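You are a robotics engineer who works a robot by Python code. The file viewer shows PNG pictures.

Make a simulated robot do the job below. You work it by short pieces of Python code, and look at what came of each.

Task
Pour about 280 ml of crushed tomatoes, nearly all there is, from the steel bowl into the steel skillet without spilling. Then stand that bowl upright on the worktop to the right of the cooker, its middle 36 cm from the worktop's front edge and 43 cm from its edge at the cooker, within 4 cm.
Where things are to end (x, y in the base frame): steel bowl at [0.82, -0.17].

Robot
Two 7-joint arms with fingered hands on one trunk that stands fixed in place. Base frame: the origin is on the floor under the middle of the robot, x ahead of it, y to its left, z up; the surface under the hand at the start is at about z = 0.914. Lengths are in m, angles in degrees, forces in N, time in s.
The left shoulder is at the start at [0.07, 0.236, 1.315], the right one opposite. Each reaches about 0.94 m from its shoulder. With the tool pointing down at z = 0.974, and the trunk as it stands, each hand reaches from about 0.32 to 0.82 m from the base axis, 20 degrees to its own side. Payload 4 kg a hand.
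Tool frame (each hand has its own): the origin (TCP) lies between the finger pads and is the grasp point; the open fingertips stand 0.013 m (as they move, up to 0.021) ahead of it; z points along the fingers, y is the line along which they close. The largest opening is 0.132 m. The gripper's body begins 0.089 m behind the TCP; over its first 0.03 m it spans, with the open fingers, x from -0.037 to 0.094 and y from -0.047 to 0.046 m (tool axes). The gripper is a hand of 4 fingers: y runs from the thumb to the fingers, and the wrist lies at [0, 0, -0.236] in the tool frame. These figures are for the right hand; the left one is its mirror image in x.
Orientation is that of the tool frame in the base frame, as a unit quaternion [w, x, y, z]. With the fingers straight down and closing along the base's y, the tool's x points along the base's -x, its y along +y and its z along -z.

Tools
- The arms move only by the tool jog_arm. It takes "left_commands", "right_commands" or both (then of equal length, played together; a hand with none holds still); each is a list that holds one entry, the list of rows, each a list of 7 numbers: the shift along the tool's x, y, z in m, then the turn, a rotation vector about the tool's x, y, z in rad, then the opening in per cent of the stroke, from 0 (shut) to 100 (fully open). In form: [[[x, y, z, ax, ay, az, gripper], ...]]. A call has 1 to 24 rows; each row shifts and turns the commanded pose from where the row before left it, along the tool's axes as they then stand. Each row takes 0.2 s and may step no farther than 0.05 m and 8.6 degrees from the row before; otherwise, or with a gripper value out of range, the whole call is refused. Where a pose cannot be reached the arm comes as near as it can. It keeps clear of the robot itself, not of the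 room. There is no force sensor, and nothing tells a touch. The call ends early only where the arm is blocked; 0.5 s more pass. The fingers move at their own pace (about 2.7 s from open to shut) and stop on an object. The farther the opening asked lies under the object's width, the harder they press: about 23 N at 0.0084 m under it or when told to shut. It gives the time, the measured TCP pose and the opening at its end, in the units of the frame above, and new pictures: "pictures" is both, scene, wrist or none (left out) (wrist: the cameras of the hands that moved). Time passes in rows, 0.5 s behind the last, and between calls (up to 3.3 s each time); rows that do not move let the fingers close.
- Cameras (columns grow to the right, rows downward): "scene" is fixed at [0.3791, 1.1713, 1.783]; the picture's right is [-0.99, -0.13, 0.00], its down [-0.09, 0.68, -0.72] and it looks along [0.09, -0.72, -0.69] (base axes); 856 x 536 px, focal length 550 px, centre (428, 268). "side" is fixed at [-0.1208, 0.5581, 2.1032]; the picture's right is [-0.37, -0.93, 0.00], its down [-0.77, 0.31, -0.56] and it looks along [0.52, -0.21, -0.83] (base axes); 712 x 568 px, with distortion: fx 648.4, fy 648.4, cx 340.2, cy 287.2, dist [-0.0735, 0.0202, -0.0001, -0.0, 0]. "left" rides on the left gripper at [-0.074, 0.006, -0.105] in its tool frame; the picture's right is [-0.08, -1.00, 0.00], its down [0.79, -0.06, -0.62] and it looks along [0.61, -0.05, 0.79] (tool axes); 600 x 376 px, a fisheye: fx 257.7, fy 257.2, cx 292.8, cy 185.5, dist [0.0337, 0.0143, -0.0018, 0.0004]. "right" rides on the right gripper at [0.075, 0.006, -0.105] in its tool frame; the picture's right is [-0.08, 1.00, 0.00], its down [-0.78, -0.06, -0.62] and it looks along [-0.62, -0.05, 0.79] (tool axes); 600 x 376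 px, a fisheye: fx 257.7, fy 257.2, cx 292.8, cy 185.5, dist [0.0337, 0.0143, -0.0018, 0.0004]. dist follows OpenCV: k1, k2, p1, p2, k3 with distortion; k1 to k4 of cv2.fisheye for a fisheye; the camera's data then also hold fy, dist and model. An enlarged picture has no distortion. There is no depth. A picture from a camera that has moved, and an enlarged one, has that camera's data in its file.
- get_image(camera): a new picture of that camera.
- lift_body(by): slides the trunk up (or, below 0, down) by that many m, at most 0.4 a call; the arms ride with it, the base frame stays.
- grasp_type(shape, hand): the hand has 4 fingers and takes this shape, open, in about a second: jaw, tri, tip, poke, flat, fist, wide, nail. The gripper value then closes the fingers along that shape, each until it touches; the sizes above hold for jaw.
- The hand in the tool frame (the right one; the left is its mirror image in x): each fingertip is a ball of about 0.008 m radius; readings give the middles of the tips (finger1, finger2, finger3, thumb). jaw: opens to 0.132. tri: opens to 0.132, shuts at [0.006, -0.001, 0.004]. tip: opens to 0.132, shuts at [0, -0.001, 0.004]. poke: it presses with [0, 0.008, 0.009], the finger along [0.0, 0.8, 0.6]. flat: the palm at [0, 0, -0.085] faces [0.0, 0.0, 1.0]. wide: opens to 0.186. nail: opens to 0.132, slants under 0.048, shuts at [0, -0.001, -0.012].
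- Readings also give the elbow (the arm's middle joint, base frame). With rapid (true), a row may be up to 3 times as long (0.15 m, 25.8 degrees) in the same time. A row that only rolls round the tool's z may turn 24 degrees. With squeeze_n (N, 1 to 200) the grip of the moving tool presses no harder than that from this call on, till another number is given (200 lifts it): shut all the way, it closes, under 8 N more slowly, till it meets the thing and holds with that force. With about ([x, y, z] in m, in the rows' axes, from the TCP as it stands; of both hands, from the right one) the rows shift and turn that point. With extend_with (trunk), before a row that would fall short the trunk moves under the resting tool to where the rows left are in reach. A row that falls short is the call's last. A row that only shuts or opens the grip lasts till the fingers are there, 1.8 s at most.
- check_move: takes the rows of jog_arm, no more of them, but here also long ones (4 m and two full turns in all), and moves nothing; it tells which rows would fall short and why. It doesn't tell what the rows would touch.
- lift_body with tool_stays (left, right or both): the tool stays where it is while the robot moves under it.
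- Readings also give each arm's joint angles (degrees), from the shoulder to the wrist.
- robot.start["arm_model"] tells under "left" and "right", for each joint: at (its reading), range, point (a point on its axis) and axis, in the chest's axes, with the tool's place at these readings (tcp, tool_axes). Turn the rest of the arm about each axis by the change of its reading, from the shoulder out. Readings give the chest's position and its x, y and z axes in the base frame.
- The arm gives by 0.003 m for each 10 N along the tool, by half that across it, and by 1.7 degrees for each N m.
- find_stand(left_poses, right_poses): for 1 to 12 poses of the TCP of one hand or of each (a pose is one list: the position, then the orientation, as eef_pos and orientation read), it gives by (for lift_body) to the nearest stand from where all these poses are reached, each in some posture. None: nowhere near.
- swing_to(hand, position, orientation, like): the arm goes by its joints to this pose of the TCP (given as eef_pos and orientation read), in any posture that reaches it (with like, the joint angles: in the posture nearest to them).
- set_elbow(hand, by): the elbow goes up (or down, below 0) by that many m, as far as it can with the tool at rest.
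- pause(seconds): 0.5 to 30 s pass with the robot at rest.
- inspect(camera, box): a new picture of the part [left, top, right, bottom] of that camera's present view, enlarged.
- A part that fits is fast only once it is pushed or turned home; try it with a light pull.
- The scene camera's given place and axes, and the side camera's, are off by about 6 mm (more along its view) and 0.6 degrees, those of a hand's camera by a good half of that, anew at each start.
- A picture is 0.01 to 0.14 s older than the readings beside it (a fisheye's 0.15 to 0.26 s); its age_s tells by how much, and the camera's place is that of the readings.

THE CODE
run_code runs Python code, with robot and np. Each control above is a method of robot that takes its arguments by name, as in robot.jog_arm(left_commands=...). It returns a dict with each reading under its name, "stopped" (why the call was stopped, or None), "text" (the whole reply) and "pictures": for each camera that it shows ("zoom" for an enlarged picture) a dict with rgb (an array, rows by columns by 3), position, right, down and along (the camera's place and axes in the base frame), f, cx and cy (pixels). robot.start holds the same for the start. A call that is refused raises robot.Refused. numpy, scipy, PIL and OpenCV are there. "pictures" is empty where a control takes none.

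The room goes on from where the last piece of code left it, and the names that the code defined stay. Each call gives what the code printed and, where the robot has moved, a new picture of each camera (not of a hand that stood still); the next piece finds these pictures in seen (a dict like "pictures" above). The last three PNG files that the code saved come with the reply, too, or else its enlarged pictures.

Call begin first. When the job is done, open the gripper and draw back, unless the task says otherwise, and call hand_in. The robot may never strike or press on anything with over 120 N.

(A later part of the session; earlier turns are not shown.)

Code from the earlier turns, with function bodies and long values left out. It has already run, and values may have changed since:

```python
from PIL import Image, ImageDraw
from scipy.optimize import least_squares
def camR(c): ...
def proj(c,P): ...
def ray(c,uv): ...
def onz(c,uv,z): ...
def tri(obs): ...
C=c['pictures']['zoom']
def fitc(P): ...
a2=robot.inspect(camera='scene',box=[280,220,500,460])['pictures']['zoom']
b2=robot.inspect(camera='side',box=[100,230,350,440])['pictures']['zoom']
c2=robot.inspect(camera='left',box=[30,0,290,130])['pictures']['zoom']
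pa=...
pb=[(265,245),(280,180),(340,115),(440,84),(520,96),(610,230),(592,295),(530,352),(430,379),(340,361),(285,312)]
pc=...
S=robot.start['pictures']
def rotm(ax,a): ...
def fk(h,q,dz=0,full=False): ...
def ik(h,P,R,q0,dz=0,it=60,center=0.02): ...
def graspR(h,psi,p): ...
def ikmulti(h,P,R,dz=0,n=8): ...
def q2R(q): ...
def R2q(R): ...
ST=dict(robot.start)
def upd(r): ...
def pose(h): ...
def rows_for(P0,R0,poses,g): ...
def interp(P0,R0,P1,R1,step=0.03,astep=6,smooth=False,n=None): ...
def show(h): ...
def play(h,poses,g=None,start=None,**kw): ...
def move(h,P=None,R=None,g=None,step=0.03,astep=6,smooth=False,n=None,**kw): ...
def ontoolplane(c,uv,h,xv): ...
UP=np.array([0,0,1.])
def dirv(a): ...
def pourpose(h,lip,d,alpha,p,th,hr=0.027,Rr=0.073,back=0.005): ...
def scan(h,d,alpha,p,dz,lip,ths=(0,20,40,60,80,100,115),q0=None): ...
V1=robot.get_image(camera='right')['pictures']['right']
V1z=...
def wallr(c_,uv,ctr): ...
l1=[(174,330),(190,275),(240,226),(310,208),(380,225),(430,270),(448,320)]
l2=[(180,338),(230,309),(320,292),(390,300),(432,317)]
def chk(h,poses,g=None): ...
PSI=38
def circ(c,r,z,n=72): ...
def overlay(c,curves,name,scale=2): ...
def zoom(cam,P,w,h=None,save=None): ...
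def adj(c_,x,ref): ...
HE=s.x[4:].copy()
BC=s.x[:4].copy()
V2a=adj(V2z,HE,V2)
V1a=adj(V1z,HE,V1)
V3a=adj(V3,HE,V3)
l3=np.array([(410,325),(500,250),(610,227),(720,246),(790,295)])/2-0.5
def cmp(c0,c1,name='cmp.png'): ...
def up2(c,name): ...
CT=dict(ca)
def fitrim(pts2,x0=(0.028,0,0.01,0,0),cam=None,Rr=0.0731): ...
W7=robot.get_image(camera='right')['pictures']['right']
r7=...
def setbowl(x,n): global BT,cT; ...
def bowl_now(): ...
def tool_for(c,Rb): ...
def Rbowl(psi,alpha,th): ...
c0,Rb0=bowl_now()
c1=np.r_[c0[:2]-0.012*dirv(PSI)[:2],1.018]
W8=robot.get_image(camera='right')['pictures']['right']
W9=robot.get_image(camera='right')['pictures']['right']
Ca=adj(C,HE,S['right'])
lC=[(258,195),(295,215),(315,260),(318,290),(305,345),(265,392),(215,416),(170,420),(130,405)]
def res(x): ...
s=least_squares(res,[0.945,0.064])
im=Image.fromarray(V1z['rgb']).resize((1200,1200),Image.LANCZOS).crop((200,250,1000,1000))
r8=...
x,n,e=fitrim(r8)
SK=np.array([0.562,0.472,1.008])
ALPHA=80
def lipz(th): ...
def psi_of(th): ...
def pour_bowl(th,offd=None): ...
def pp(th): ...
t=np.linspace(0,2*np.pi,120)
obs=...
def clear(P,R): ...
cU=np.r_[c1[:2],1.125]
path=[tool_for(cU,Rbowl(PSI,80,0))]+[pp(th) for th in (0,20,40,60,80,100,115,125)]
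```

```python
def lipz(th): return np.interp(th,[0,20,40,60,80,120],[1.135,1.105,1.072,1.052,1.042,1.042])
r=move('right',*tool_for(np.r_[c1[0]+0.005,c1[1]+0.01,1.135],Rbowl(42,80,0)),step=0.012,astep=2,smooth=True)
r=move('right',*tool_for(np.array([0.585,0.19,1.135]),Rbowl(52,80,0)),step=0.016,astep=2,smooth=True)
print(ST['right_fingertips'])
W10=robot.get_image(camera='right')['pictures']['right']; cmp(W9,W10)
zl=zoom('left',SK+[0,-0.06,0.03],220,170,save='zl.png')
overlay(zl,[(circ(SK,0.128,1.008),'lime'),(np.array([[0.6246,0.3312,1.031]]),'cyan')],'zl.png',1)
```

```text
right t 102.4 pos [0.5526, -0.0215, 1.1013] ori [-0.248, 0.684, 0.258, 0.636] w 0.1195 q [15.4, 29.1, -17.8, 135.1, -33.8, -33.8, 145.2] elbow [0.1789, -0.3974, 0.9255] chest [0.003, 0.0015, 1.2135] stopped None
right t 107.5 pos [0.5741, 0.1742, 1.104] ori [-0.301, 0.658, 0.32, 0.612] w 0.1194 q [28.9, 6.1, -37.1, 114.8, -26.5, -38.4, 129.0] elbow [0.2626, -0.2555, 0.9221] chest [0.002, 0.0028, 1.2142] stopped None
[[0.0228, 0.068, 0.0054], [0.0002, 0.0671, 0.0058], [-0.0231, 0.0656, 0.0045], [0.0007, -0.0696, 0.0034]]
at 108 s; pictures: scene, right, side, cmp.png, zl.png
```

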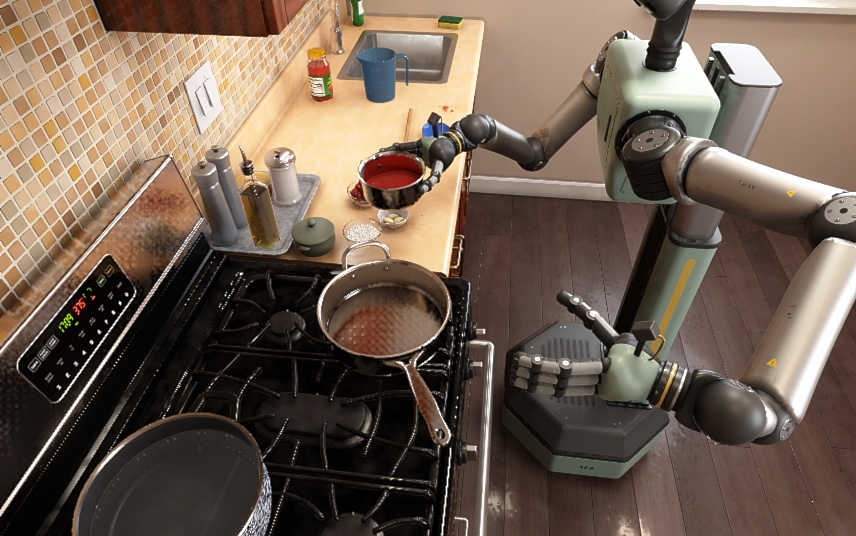

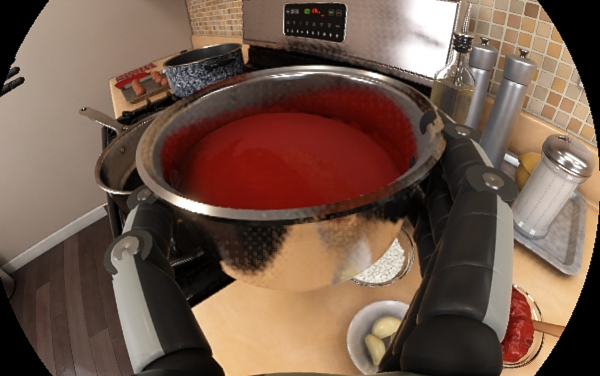

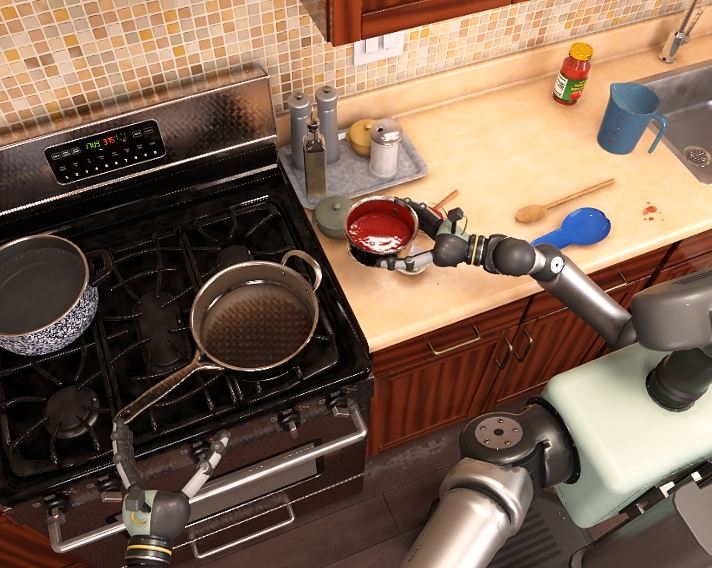

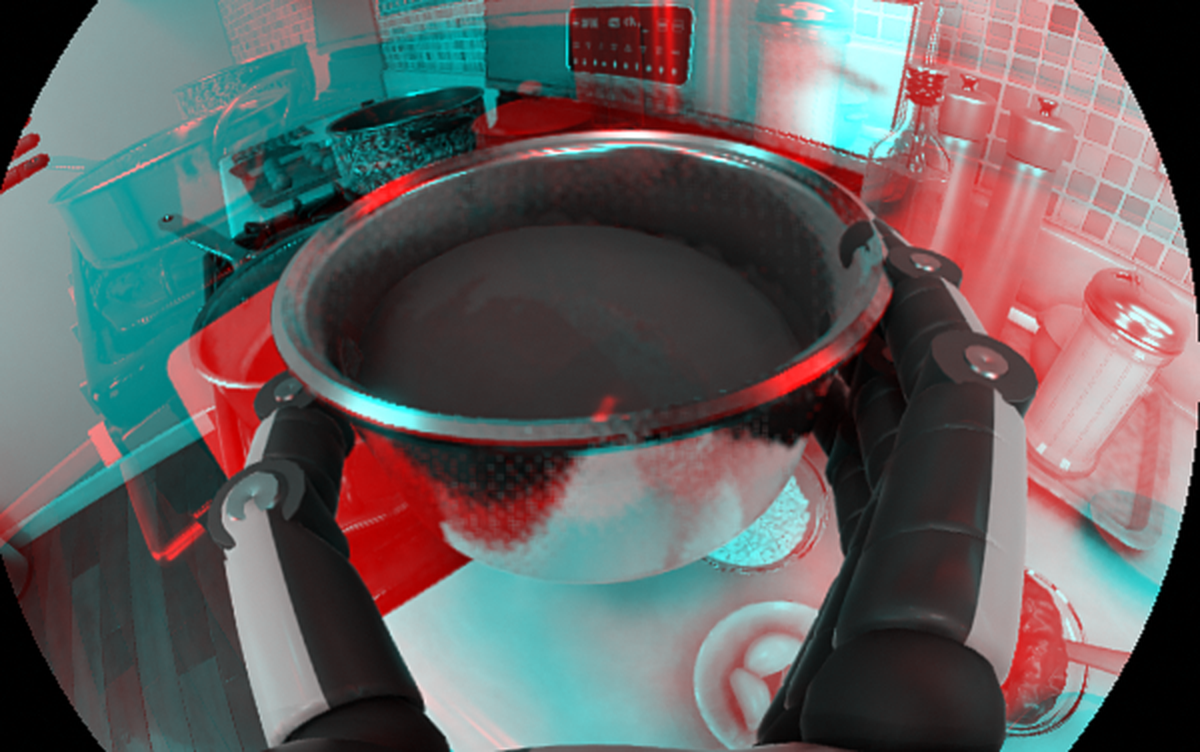

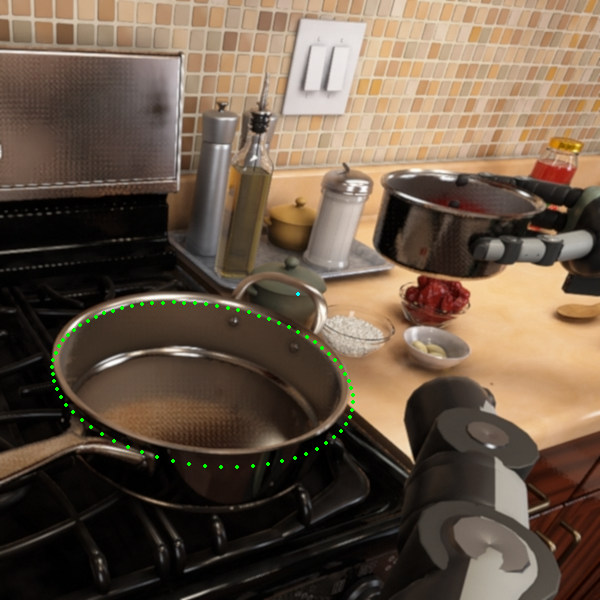

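```python
pz=[(52,355),(70,320),(120,298),(180,294),(250,307),(310,335),(350,385),(335,425),(290,449),(230,455),(160,445),(100,419),(62,385)]
for z in (1.008,1.013,1.018,1.023): print(z,[fitc(onz(p,q,z)) for p,q in((zl,pz),(c2,pc),(b2,pb),(a2,pa))])
print(tri([(zl,(284,274)),(a2,(372,48))]),tri([(zl,(284,274)),(c2,(553,280))]),tri([(zl,(284,274)),(seen['side'],(311,258))]))
for z in (1.008,1.018): print(fitc(onz(adj(V1,HE,V1),[(59,126),(75,103),(110,80),(150,70),(135,103),(100,126),(70,135)],z)))
```

```text
1.008 [(array([0.5763, 0.4663]), np.float64(0.1303), np.float64(0.0025)), (array([0.5616, 0.4749]), np.float64(0.1263), np.float64(0.001)), (array([0.568 , 0.4643]), np.float64(0.1281), np.float64(0.0007)), (array([0.5541, 0.4772]), np.float64(0.1274), np.float64(0.0005))]
1.013 [(array([0.5691, 0.471 ]), np.float64(0.1278), np.float64(0.0025)), (array([0.5616, 0.4724]), np.float64(0.1247), np.float64(0.001)), (array([0.5648, 0.4647]), np.float64(0.1275), np.float64(0.0007)), (array([0.553 , 0.4817]), np.float64(0.1266), np.float64(0.0005))]
1.018 [(array([0.5619, 0.4756]), np.float64(0.1253), np.float64(0.0024)), (array([0.5616, 0.4699]), np.float64(0.123), np.float64(0.001)), (array([0.5617, 0.4652]), np.float64(0.1269), np.float64(0.0007)), (array([0.5519, 0.4861]), np.float64(0.1257), np.float64(0.0005))]
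1.023 [(array([0.5547, 0.4803]), np.float64(0.1229), np.float64(0.0024)), (array([0.5616, 0.4674]), np.float64(0.1214), np.float64(0.001)), (array([0.5586, 0.4656]), np.float64(0.1263), np.float64(0.0007)), (array([0.5507, 0.4906]), np.float64(0.1249), np.float64(0.0005))]
(array([0.6133, 0.3627, 1.0605]), [0.0006265514347301185, 0.0006265514347299457]) (array([0.6311, 0.3364, 1.0458]), [0.009513938561353935, 0.009513938561354027]) (array([0.6422, 0.3255, 1.0375]), [0.011327812517214854, 0.011327812517215024])
(array([0.5593, 0.5155]), np.float64(0.1388), np.float64(0.0059))
(array([0.5536, 0.4809]), np.float64(0.1311), np.float64(0.0056))
at 108 s; pictures: none, as the robot has not moved
```

```python
SK=np.array([0.562,0.472,1.016])
def lipz(th): return np.interp(th,[0,20,40,60,80,120],[1.148,1.118,1.085,1.062,1.05,1.05])
obs=np.r_[circ(SK,0.13,1.018,120),[[0.625,0.338,1.052]+u*dirv(24)*0.04 for u in np.linspace(-1,1,9)]]
for th in (0,10,20,30,40,50,60,80): P,R=pp(th); print(th,P,clear(P,R))
print(chk('right',[pp(th) for th in (0,20,40,60,80,100,115,125)]))
r=move('right',*pp(0),step=0.016,astep=2,smooth=True)
r=play('right',[pp(th) for th in np.linspace(2,25,12)]); show('right'); print(ST['right_fingertips'])
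W11=robot.get_image(camera='right')['pictures']['right']; cmp(W10,W11)
zl=zoom('left',SK+[0,-0.04,0.05],200,170,save='zl.png'); zoom('scene',SK+[0,-0.04,0.05],220,save='zs.png')
```

```text
0 [0.6297 0.3906 1.1162] (np.float64(0.027), np.float64(0.028))
10 [0.6328 0.389  1.1151] (np.float64(0.029), np.float64(0.03))
20 [0.634  0.3889 1.1145] (np.float64(0.03), np.float64(0.032))
30 [0.6332 0.3903 1.1125] (np.float64(0.028), np.float64(0.032))
40 [0.6303 0.3931 1.1102] (np.float64(0.026), np.float64(0.031))
50 [0.6253 0.3973 1.1122] (np.float64(0.029), np.float64(0.034))
60 [0.6161 0.4045 1.1129] (np.float64(0.034), np.float64(0.038))
80 [0.5926 0.4217 1.1205] (np.float64(0.053), np.float64(0.054))
every row is in reach
right fingertips at the last pose, as now bent (base frame): [[0.495, 0.511, 1.175], [0.51, 0.498, 1.188], [0.525, 0.485, 1.199], [0.56, 0.436, 1.076]]
right t 112.4 pos [0.6301, 0.3915, 1.1187] ori [-0.359, 0.623, 0.377, 0.584] w 0.1194 q [53.2, -15.9, -50.3, 68.7, -18.2, -18.9, 127.7] elbow [0.3442, -0.1176, 1.0374] chest [0.0023, 0.0042, 1.2158] stopped None
right t 115.1 pos [0.6353, 0.3892, 1.1117] ori [-0.209, 0.551, 0.513, 0.624] w 0.1193 q [59.9, -13.0, -58.0, 68.5, -17.9, -21.0, 114.3] elbow [0.3632, -0.1312, 1.0656] chest [0.0023, 0.0041, 1.2158] stopped None
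[[0.0228, 0.068, 0.0054], [0.0002, 0.0671, 0.0058], [-0.0231, 0.0656, 0.0045], [0.0007, -0.0696, 0.0034]]
at 116 s; pictures: scene, right, side, cmp.png, zl.png, zs.png
```

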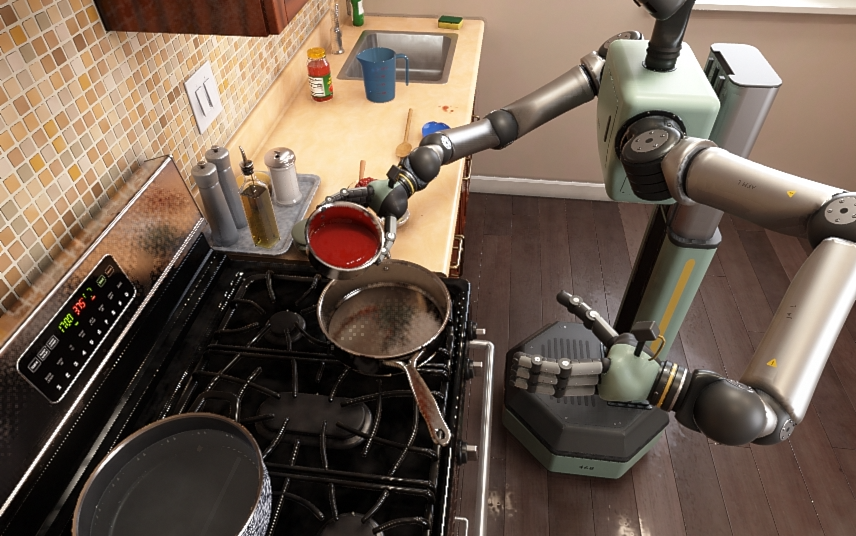

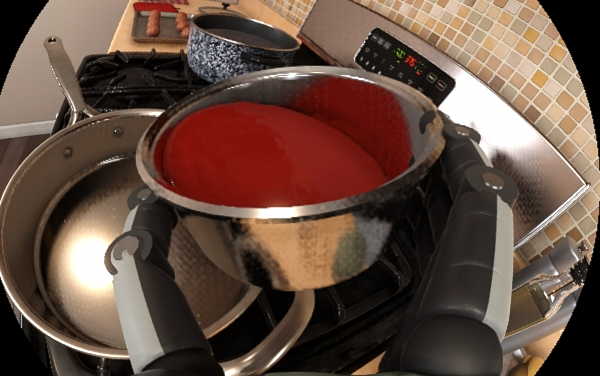

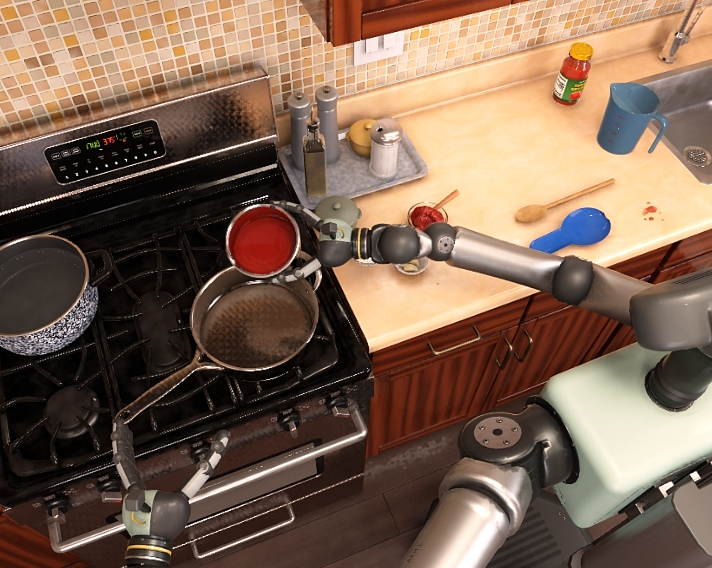

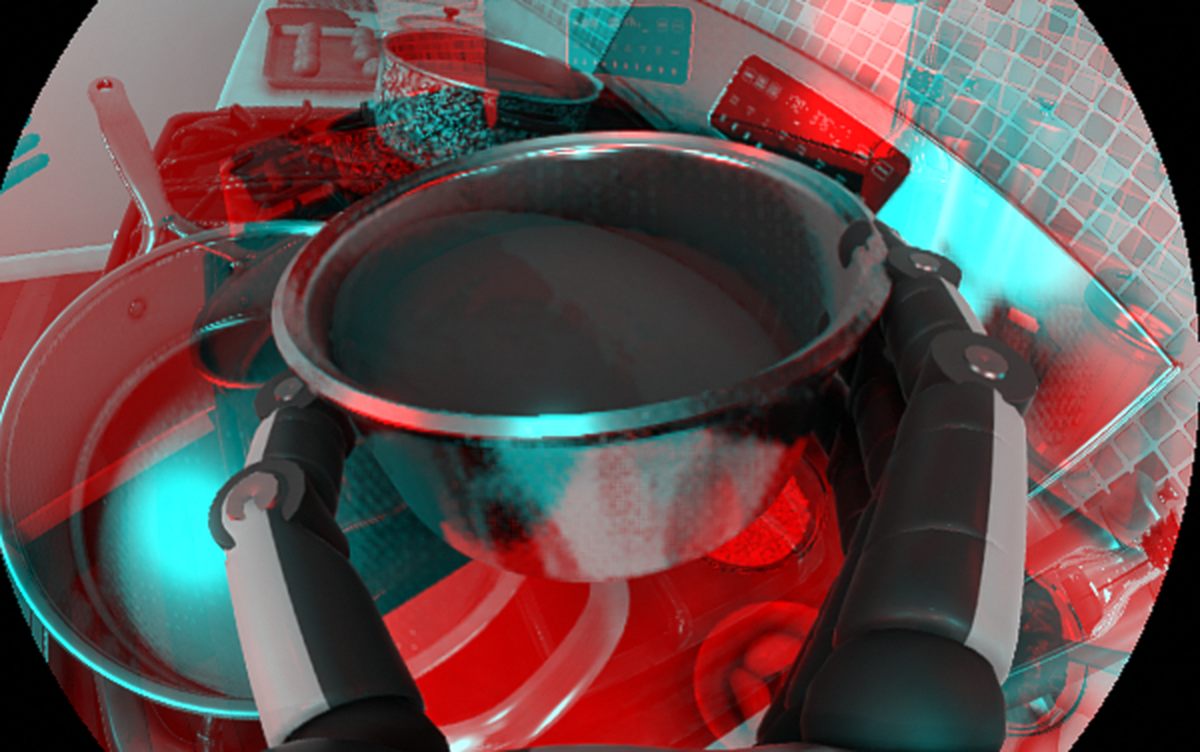

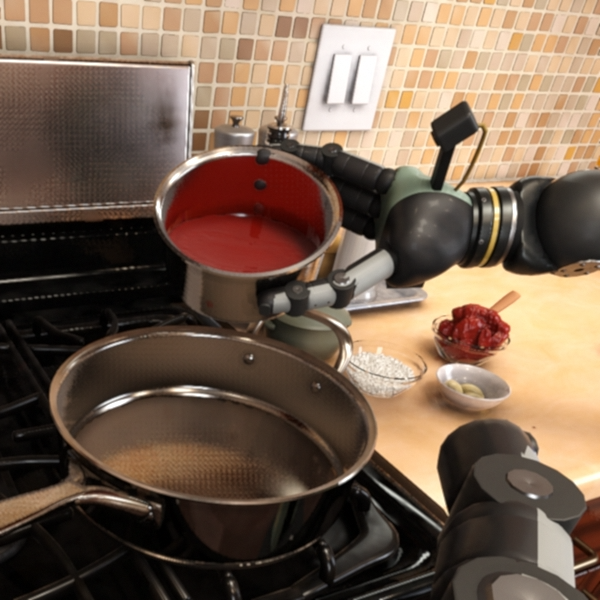

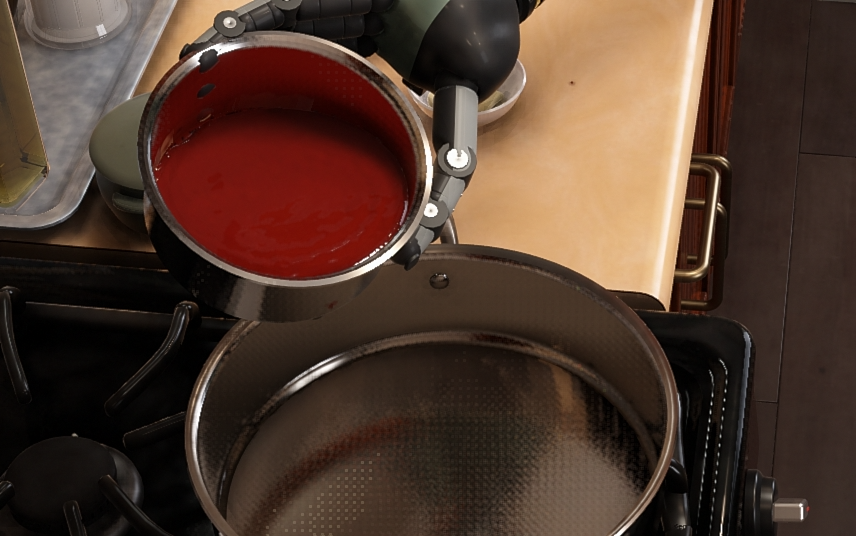

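```python
print(fitc(onz(adj(W11,HE,W11),np.array([(0,420),(60,315),(150,253),(290,222),(5,560),(60,645),(150,700),(250,718),(440,655),(515,585)])/2-0.5,1.016)))
r=play('right',[pp(th) for th in np.linspace(27,55,15)]); show('right'); print(ST['right_fingertips'])
W12=robot.get_image(camera='right')['pictures']['right']; up2(W12,'a0.png')
zl=zoom('left',SK+[0,-0.04,0.03],200,170,save='zl.png'); zoom('scene',SK+[0,-0.02,0.02],240,save='zs.png')
```

```text
(array([0.5577, 0.4663]), np.float64(0.1244), np.float64(0.0006))
right t 120.9 pos [0.6177, 0.401, 1.115] ori [-0.017, 0.429, 0.636, 0.641] w 0.1192 q [67.9, -11.7, -70.3, 71.4, -13.0, -27.4, 98.8] elbow [0.3857, -0.1357, 1.1029] chest [0.0024, 0.0036, 1.2146] stopped None
[[0.0228, 0.068, 0.0054], [-0.0002, 0.0659, 0.0063], [-0.0231, 0.0656, 0.0045], [0.0007, -0.0696, 0.0034]]
at 122 s; pictures: scene, right, side, a0.png, zl.png, zs.png
```

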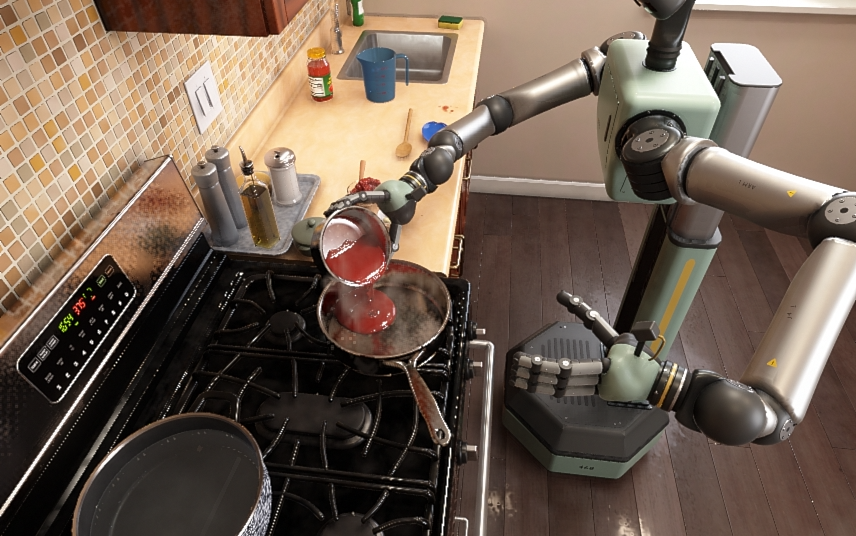

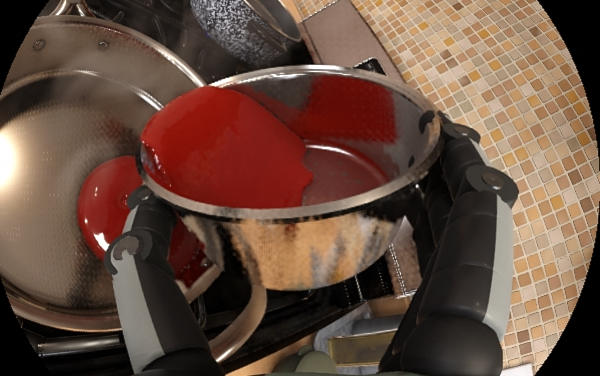

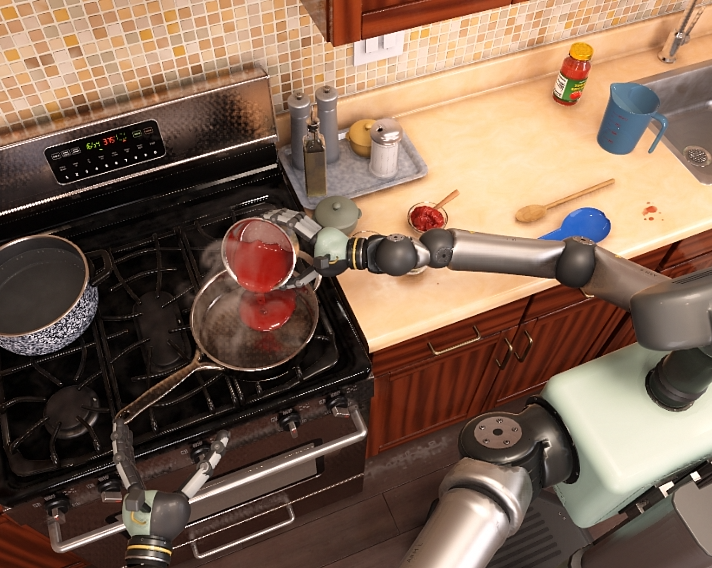

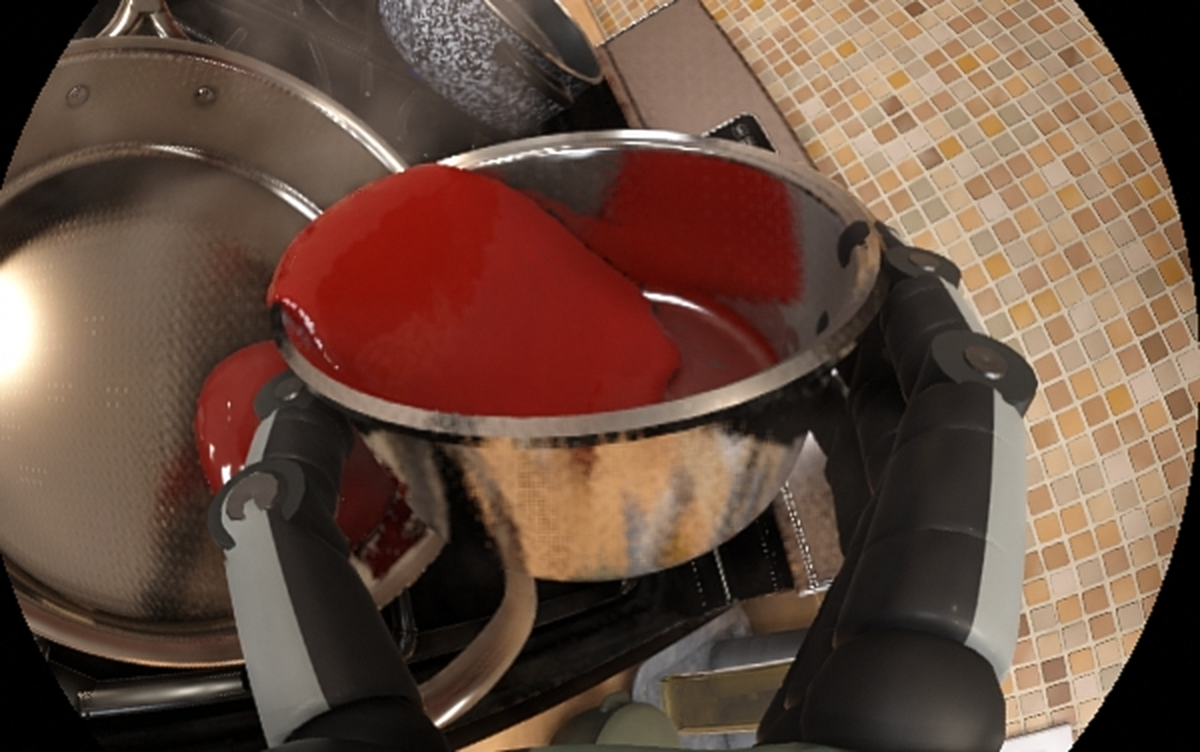

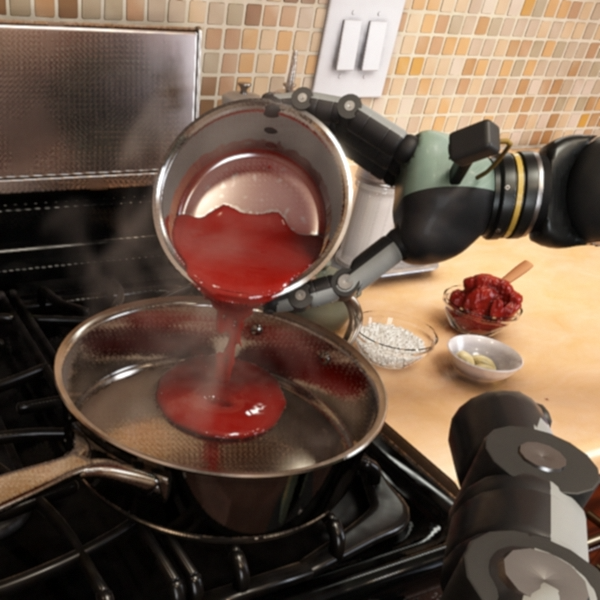

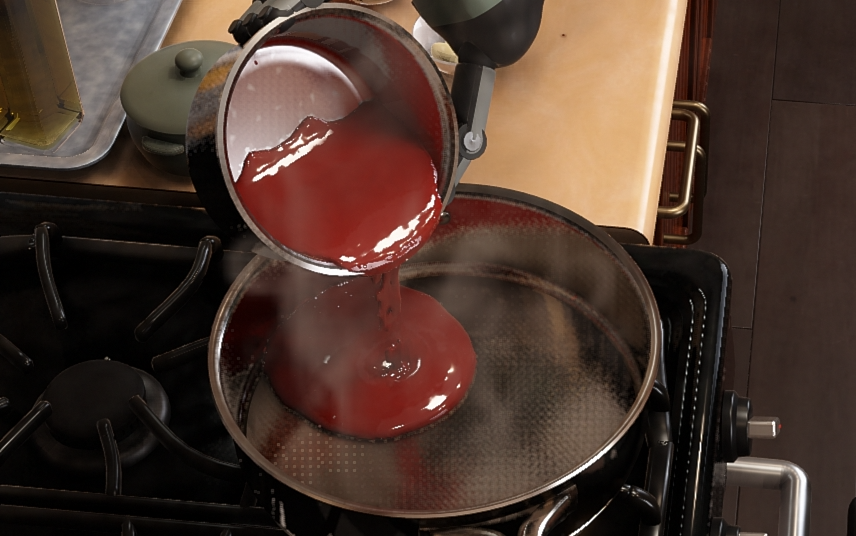

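```python
r=play('right',[pp(th) for th in np.linspace(56.5,72,11)]); show('right'); print(ST['right_fingertips'])
r=upd(robot.pause(seconds=2))
W13=robot.get_image(camera='right')['pictures']['right']; up2(W13,'a0.png')
c_,Rb_=bowl_now()
zl13=zoom('left',c_-[0,0,0.04],140,140,save='zl.png'); zs13=zoom('scene',SK+[0,-0.02,0.02],240,save='zs.png')
```

```text
right t 128.0 pos [0.6067, 0.4151, 1.1174] ori [0.096, 0.347, 0.687, 0.631] w 0.1192 q [73.5, -13.0, -77.9, 71.6, -10.0, -31.6, 90.8] elbow [0.3904, -0.1282, 1.1303] chest [0.0023, 0.0035, 1.2149] stopped None
[[0.0228, 0.068, 0.0054], [-0.0002, 0.0659, 0.0063], [-0.0231, 0.0656, 0.0045], [0.0007, -0.0696, 0.0034]]
at 131 s; pictures: scene, right, side, a0.png, zl.png, zs.png
```

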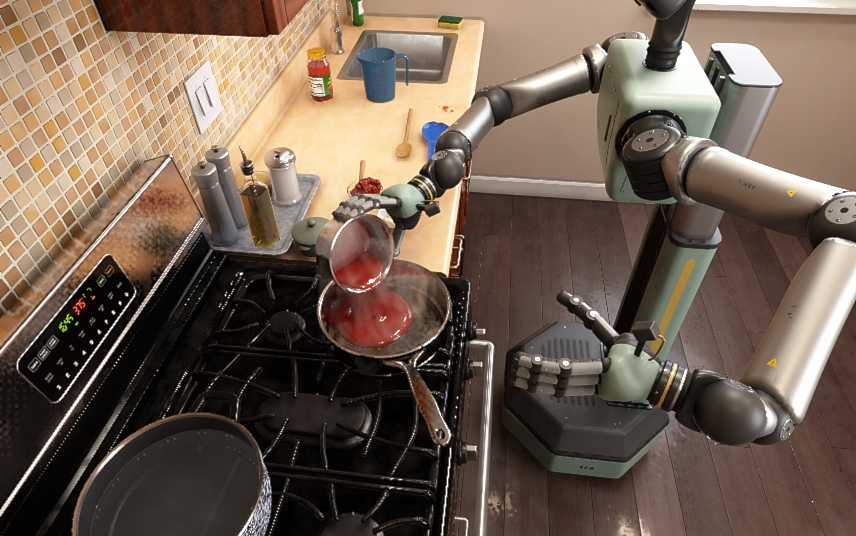

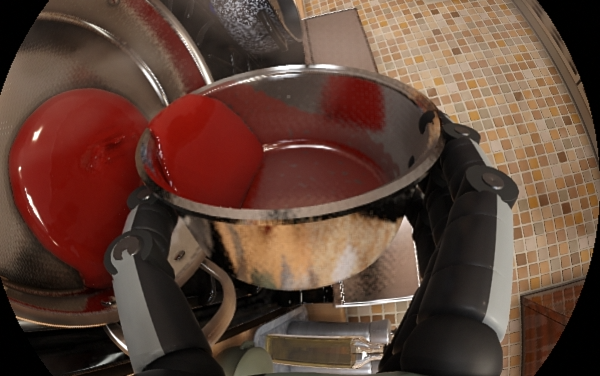

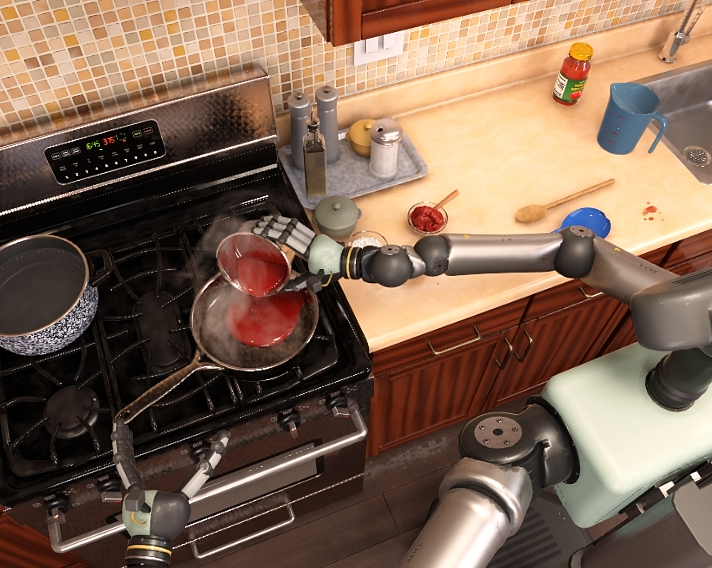

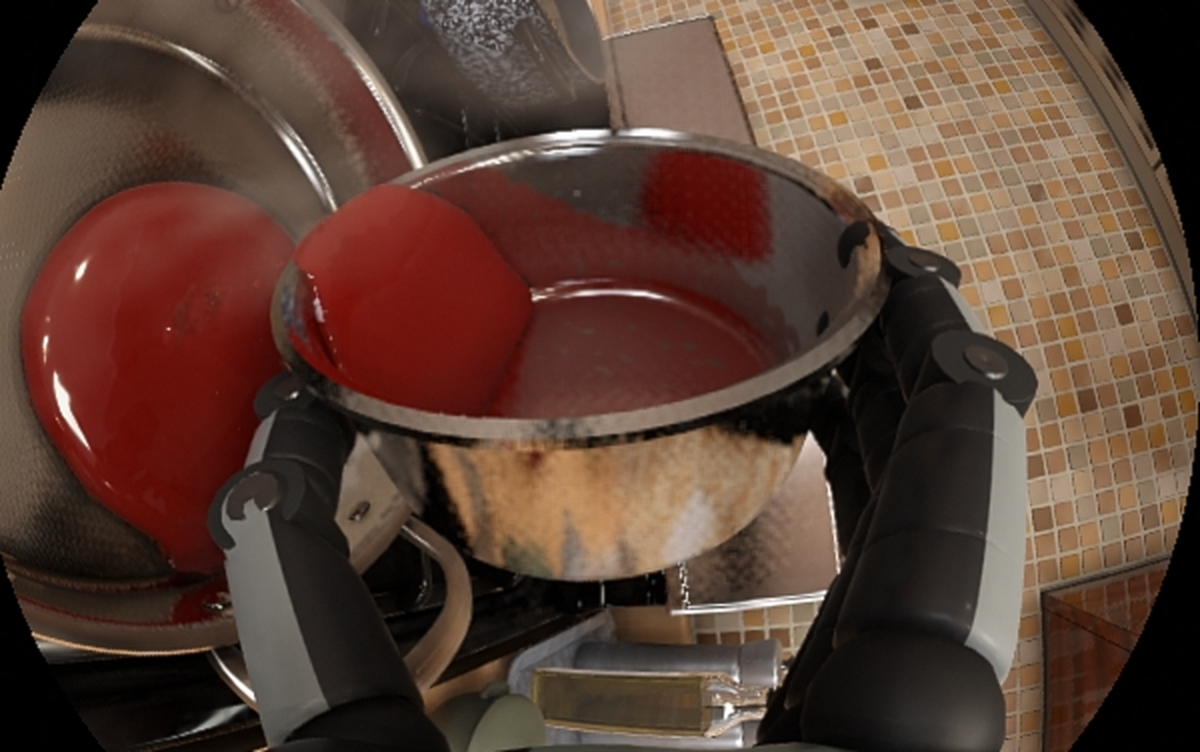

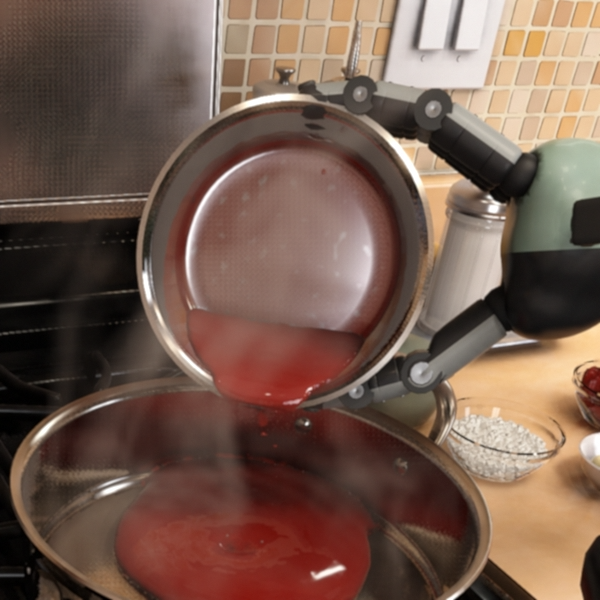

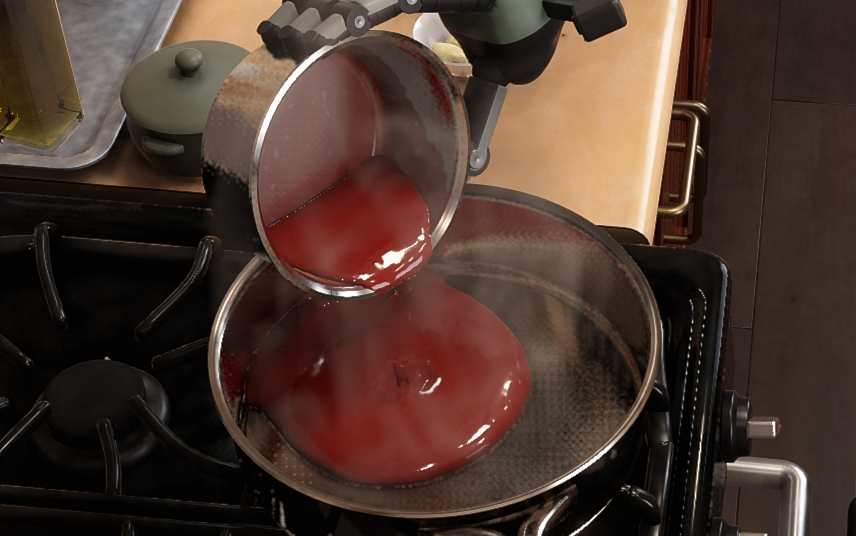

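```python
def onplane(c,uv,P0,n):
    d=ray(c,uv); t=((P0-c['position'])@n)/(d@n); return c['position']+d*t[:,None]
nT=BT[:,2]
ringH=np.array([(535,297),(600,290),(660,296),(715,320),(765,357)])/2-0.5
ringL=[(186,262),(195,210),(225,172),(280,149),(330,163),(362,200),(375,255),(365,300)]
rimL=[(137,255),(155,175),(210,117),(290,93),(365,117),(415,175),(433,255),(415,335),(150,315),(185,372)]
c_,Rb_=bowl_now()
def inb(P): return (P-c_)@Rb_
Q=inb(onplane(zl13,rimL,c_,Rb_[:,2])); print('rim in left',fitc(Q))
for dep in (0.058,0.061,0.064,0.067):
    Qh=(onplane(CT,ringH,cT-dep*nT,nT)-cT)@BT; Ql=inb(onplane(zl13,ringL,c_-dep*Rb_[:,2],Rb_[:,2]))
    print(dep,np.hypot(Qh[:,0],Qh[:,1]),fitc(Ql))
pud=np.array([(246,400),(252,350),(290,305),(360,285),(440,278),(490,305),(525,350),(528,395),(495,440),(440,475),(375,485),(310,468),(270,432)])
for z in(0.95,0.96):
    P=onz(zs13,pud,z); print(z,0.5*abs(np.sum(P[:,0]*np.roll(P[:,1],1)-P[:,1]*np.roll(P[:,0],1)))*1e4,P.mean(0))
edge=[(189,311),(260,318),(358,334)]
Ql=inb(onplane(zl13,edge,c_-0.064*Rb_[:,2],Rb_[:,2])); print(Ql, Ql@dirv(80))
Qh=(onplane(CT,np.array([(522,340),(490,410)])/2-.5,cT-0.064*nT,nT)-cT)@BT; print(Qh,Qh@dirv(80))
```

```text
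rim in left (array([0.0063, 0.    ]), np.float64(0.0723), np.float64(0.0013))
0.058 [0.057  0.054  0.0534 0.0523 0.0562] (array([ 0.0099, -0.0033]), np.float64(0.0518), np.float64(0.0007))
0.061 [0.0616 0.0587 0.0577 0.0555 0.0581] (array([ 0.01  , -0.0033]), np.float64(0.0521), np.float64(0.0007))
0.064 [0.0663 0.0634 0.062  0.0588 0.0602] (array([ 0.0101, -0.0034]), np.float64(0.0524), np.float64(0.0007))
0.067 [0.071  0.0682 0.0663 0.0622 0.0624] (array([ 0.0102, -0.0035]), np.float64(0.0527), np.float64(0.0007))
0.95 205.08851484169742 [0.5904 0.4629 0.95  ]
0.96 200.19397723441605 [0.5879 0.4714 0.96  ]
[[ 0.0614  0.0236 -0.064 ]
 [ 0.0212  0.0291 -0.064 ]
 [-0.0333  0.0401 -0.064 ]] [0.0339 0.0324 0.0337]
[[ 0.0333  0.0265 -0.064 ]
 [-0.002   0.0335 -0.064 ]] [0.0319 0.0326]
at 131 s; pictures: none, as the robot has not moved
```

```python
r=play('right',[pp(th) for th in np.linspace(73.5,98,18)]); show('right'); print(ST['right_fingertips'])
r=upd(robot.pause(seconds=1.5))
W14=robot.get_image(camera='right')['pictures']['right']; up2(W14,'a0.png')
c_,Rb_=bowl_now()
zl14=zoom('left',c_-[0,0,0.05],170,170,save='zl.png'); zs14=zoom('scene',SK+[0,-0.02,0.02],240,save='zs.png')
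```

```text
right t 138.6 pos [0.5655, 0.4363, 1.1332] ori [0.258, 0.199, 0.736, 0.594] w 0.1192 q [82.7, -16.3, -88.1, 74.7, -7.3, -40.2, 79.2] elbow [0.3889, -0.1086, 1.1751] chest [0.0019, 0.0038, 1.215] stopped None
[[0.0228, 0.068, 0.0054], [-0.0002, 0.0659, 0.0063], [-0.0231, 0.0656, 0.0045], [0.0007, -0.0696, 0.0034]]
at 141 s; pictures: scene, right, side, a0.png, zl.png, zs.png
```

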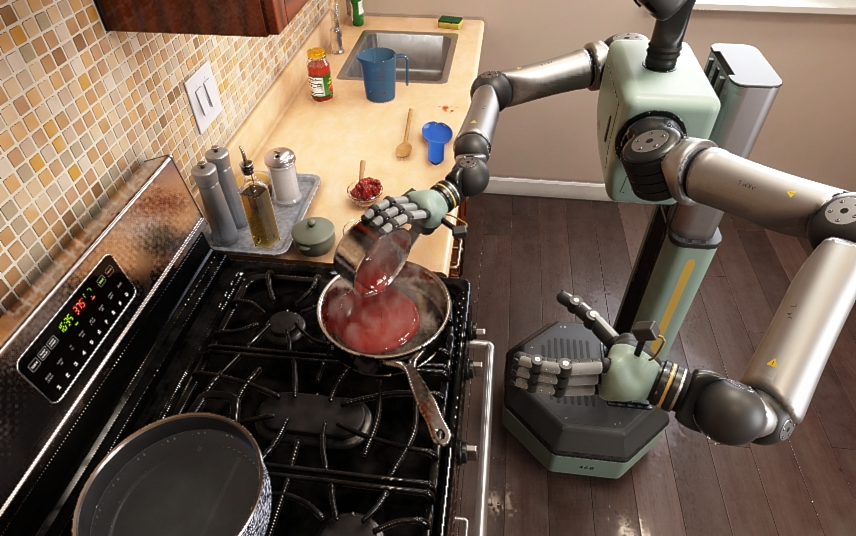

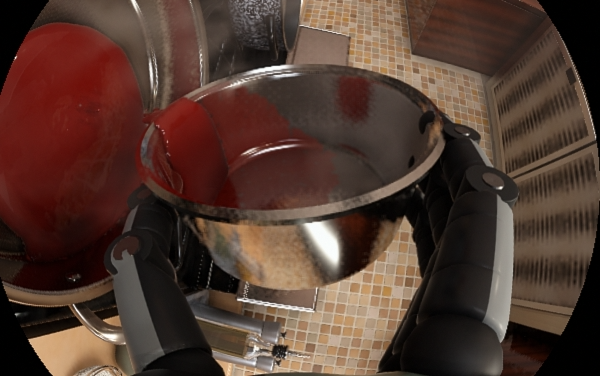

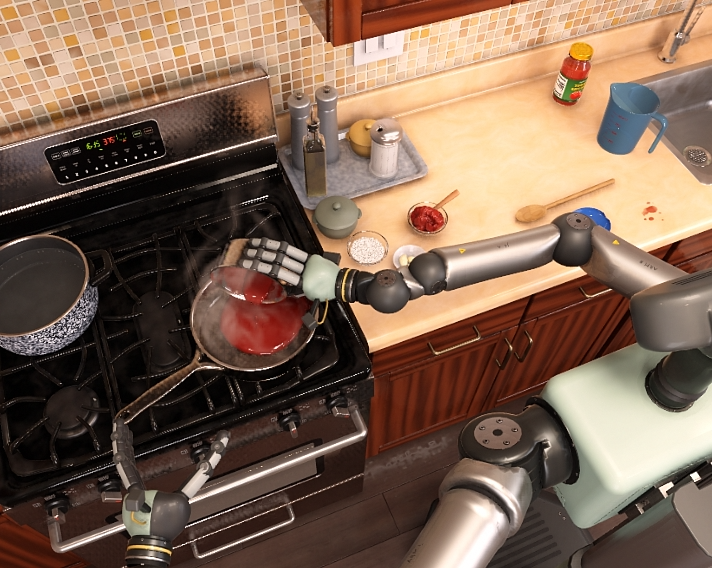

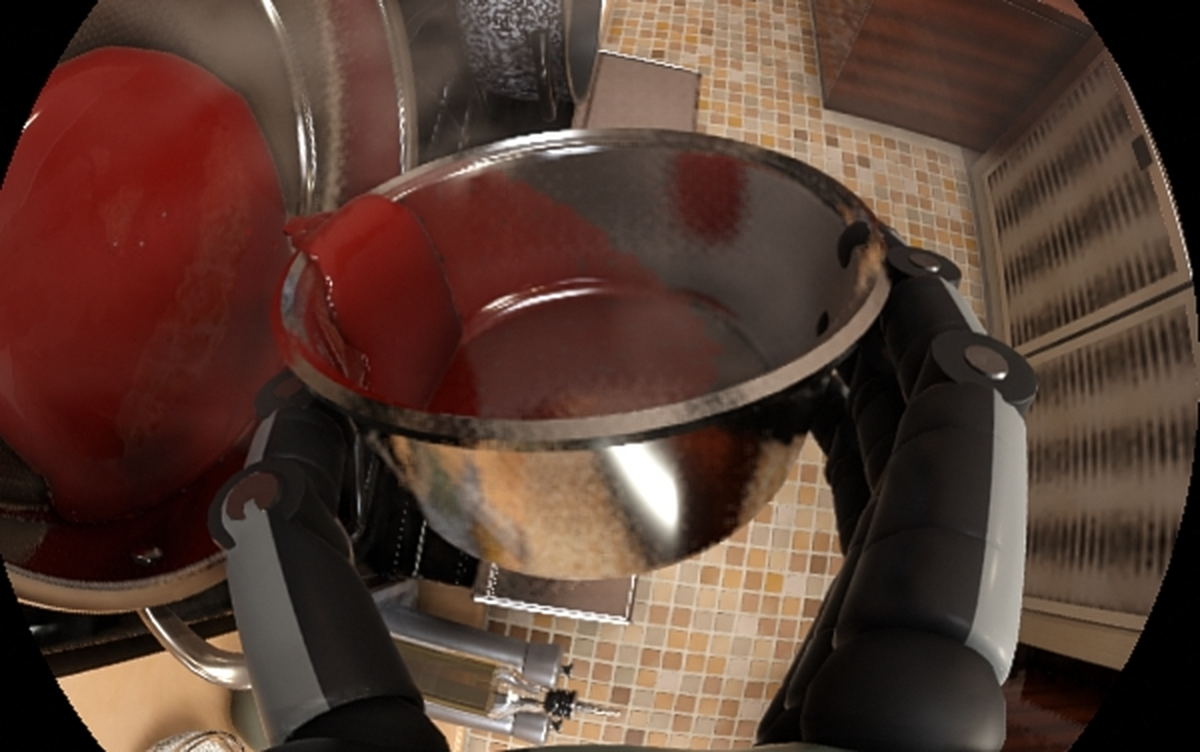

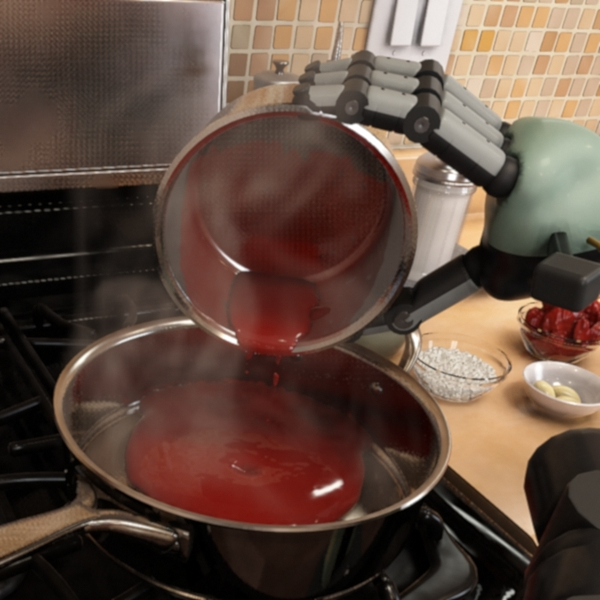

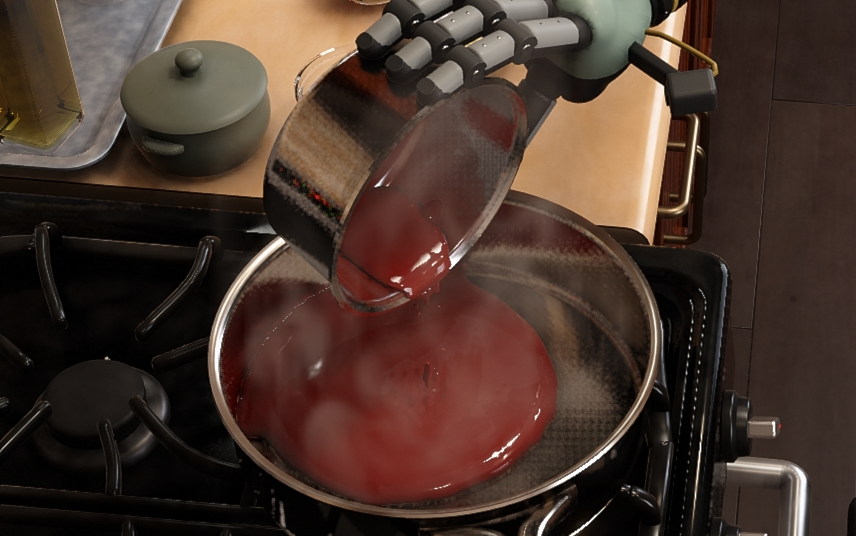

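```python
r=play('right',[pp(th) for th in np.linspace(95,50,16)]); show('right')
r=upd(robot.pause(seconds=3))
c_,Rb_=bowl_now(); zoom('left',c_-[0,0,0.05],150,150,save='zl0.png')
r=play('right',[pp(th) for th in np.linspace(47,10,13)]); show('right'); print(ST['right_fingertips'])
r=upd(robot.pause(seconds=3))
c_,Rb_=bowl_now(); zoom('left',c_-[0,0,0.05],150,150,save='zl.png'); zoom('scene',SK+[0,-0.02,0.05],260,save='zs.png')
```

```text
right t 148.1 pos [0.6248, 0.3971, 1.1101] ori [-0.05, 0.453, 0.619, 0.64] w 0.1192 q [66.5, -11.8, -67.8, 70.1, -14.4, -25.6, 101.3] elbow [0.3804, -0.135, 1.0905] chest [0.0024, 0.0043, 1.2152] stopped None
right t 154.1 pos [0.6322, 0.3907, 1.1176] ori [-0.3, 0.598, 0.432, 0.604] w 0.1192 q [56.3, -14.7, -53.4, 68.1, -18.2, -19.5, 122.7] elbow [0.3565, -0.1244, 1.0476] chest [0.0027, 0.005, 1.2137] stopped None
[[0.0228, 0.068, 0.0054], [-0.0002, 0.0659, 0.0063], [-0.0231, 0.0656, 0.0045], [0.0007, -0.0696, 0.0034]]
at 157 s; pictures: scene, right, side, zl0.png, zl.png, zs.png
```

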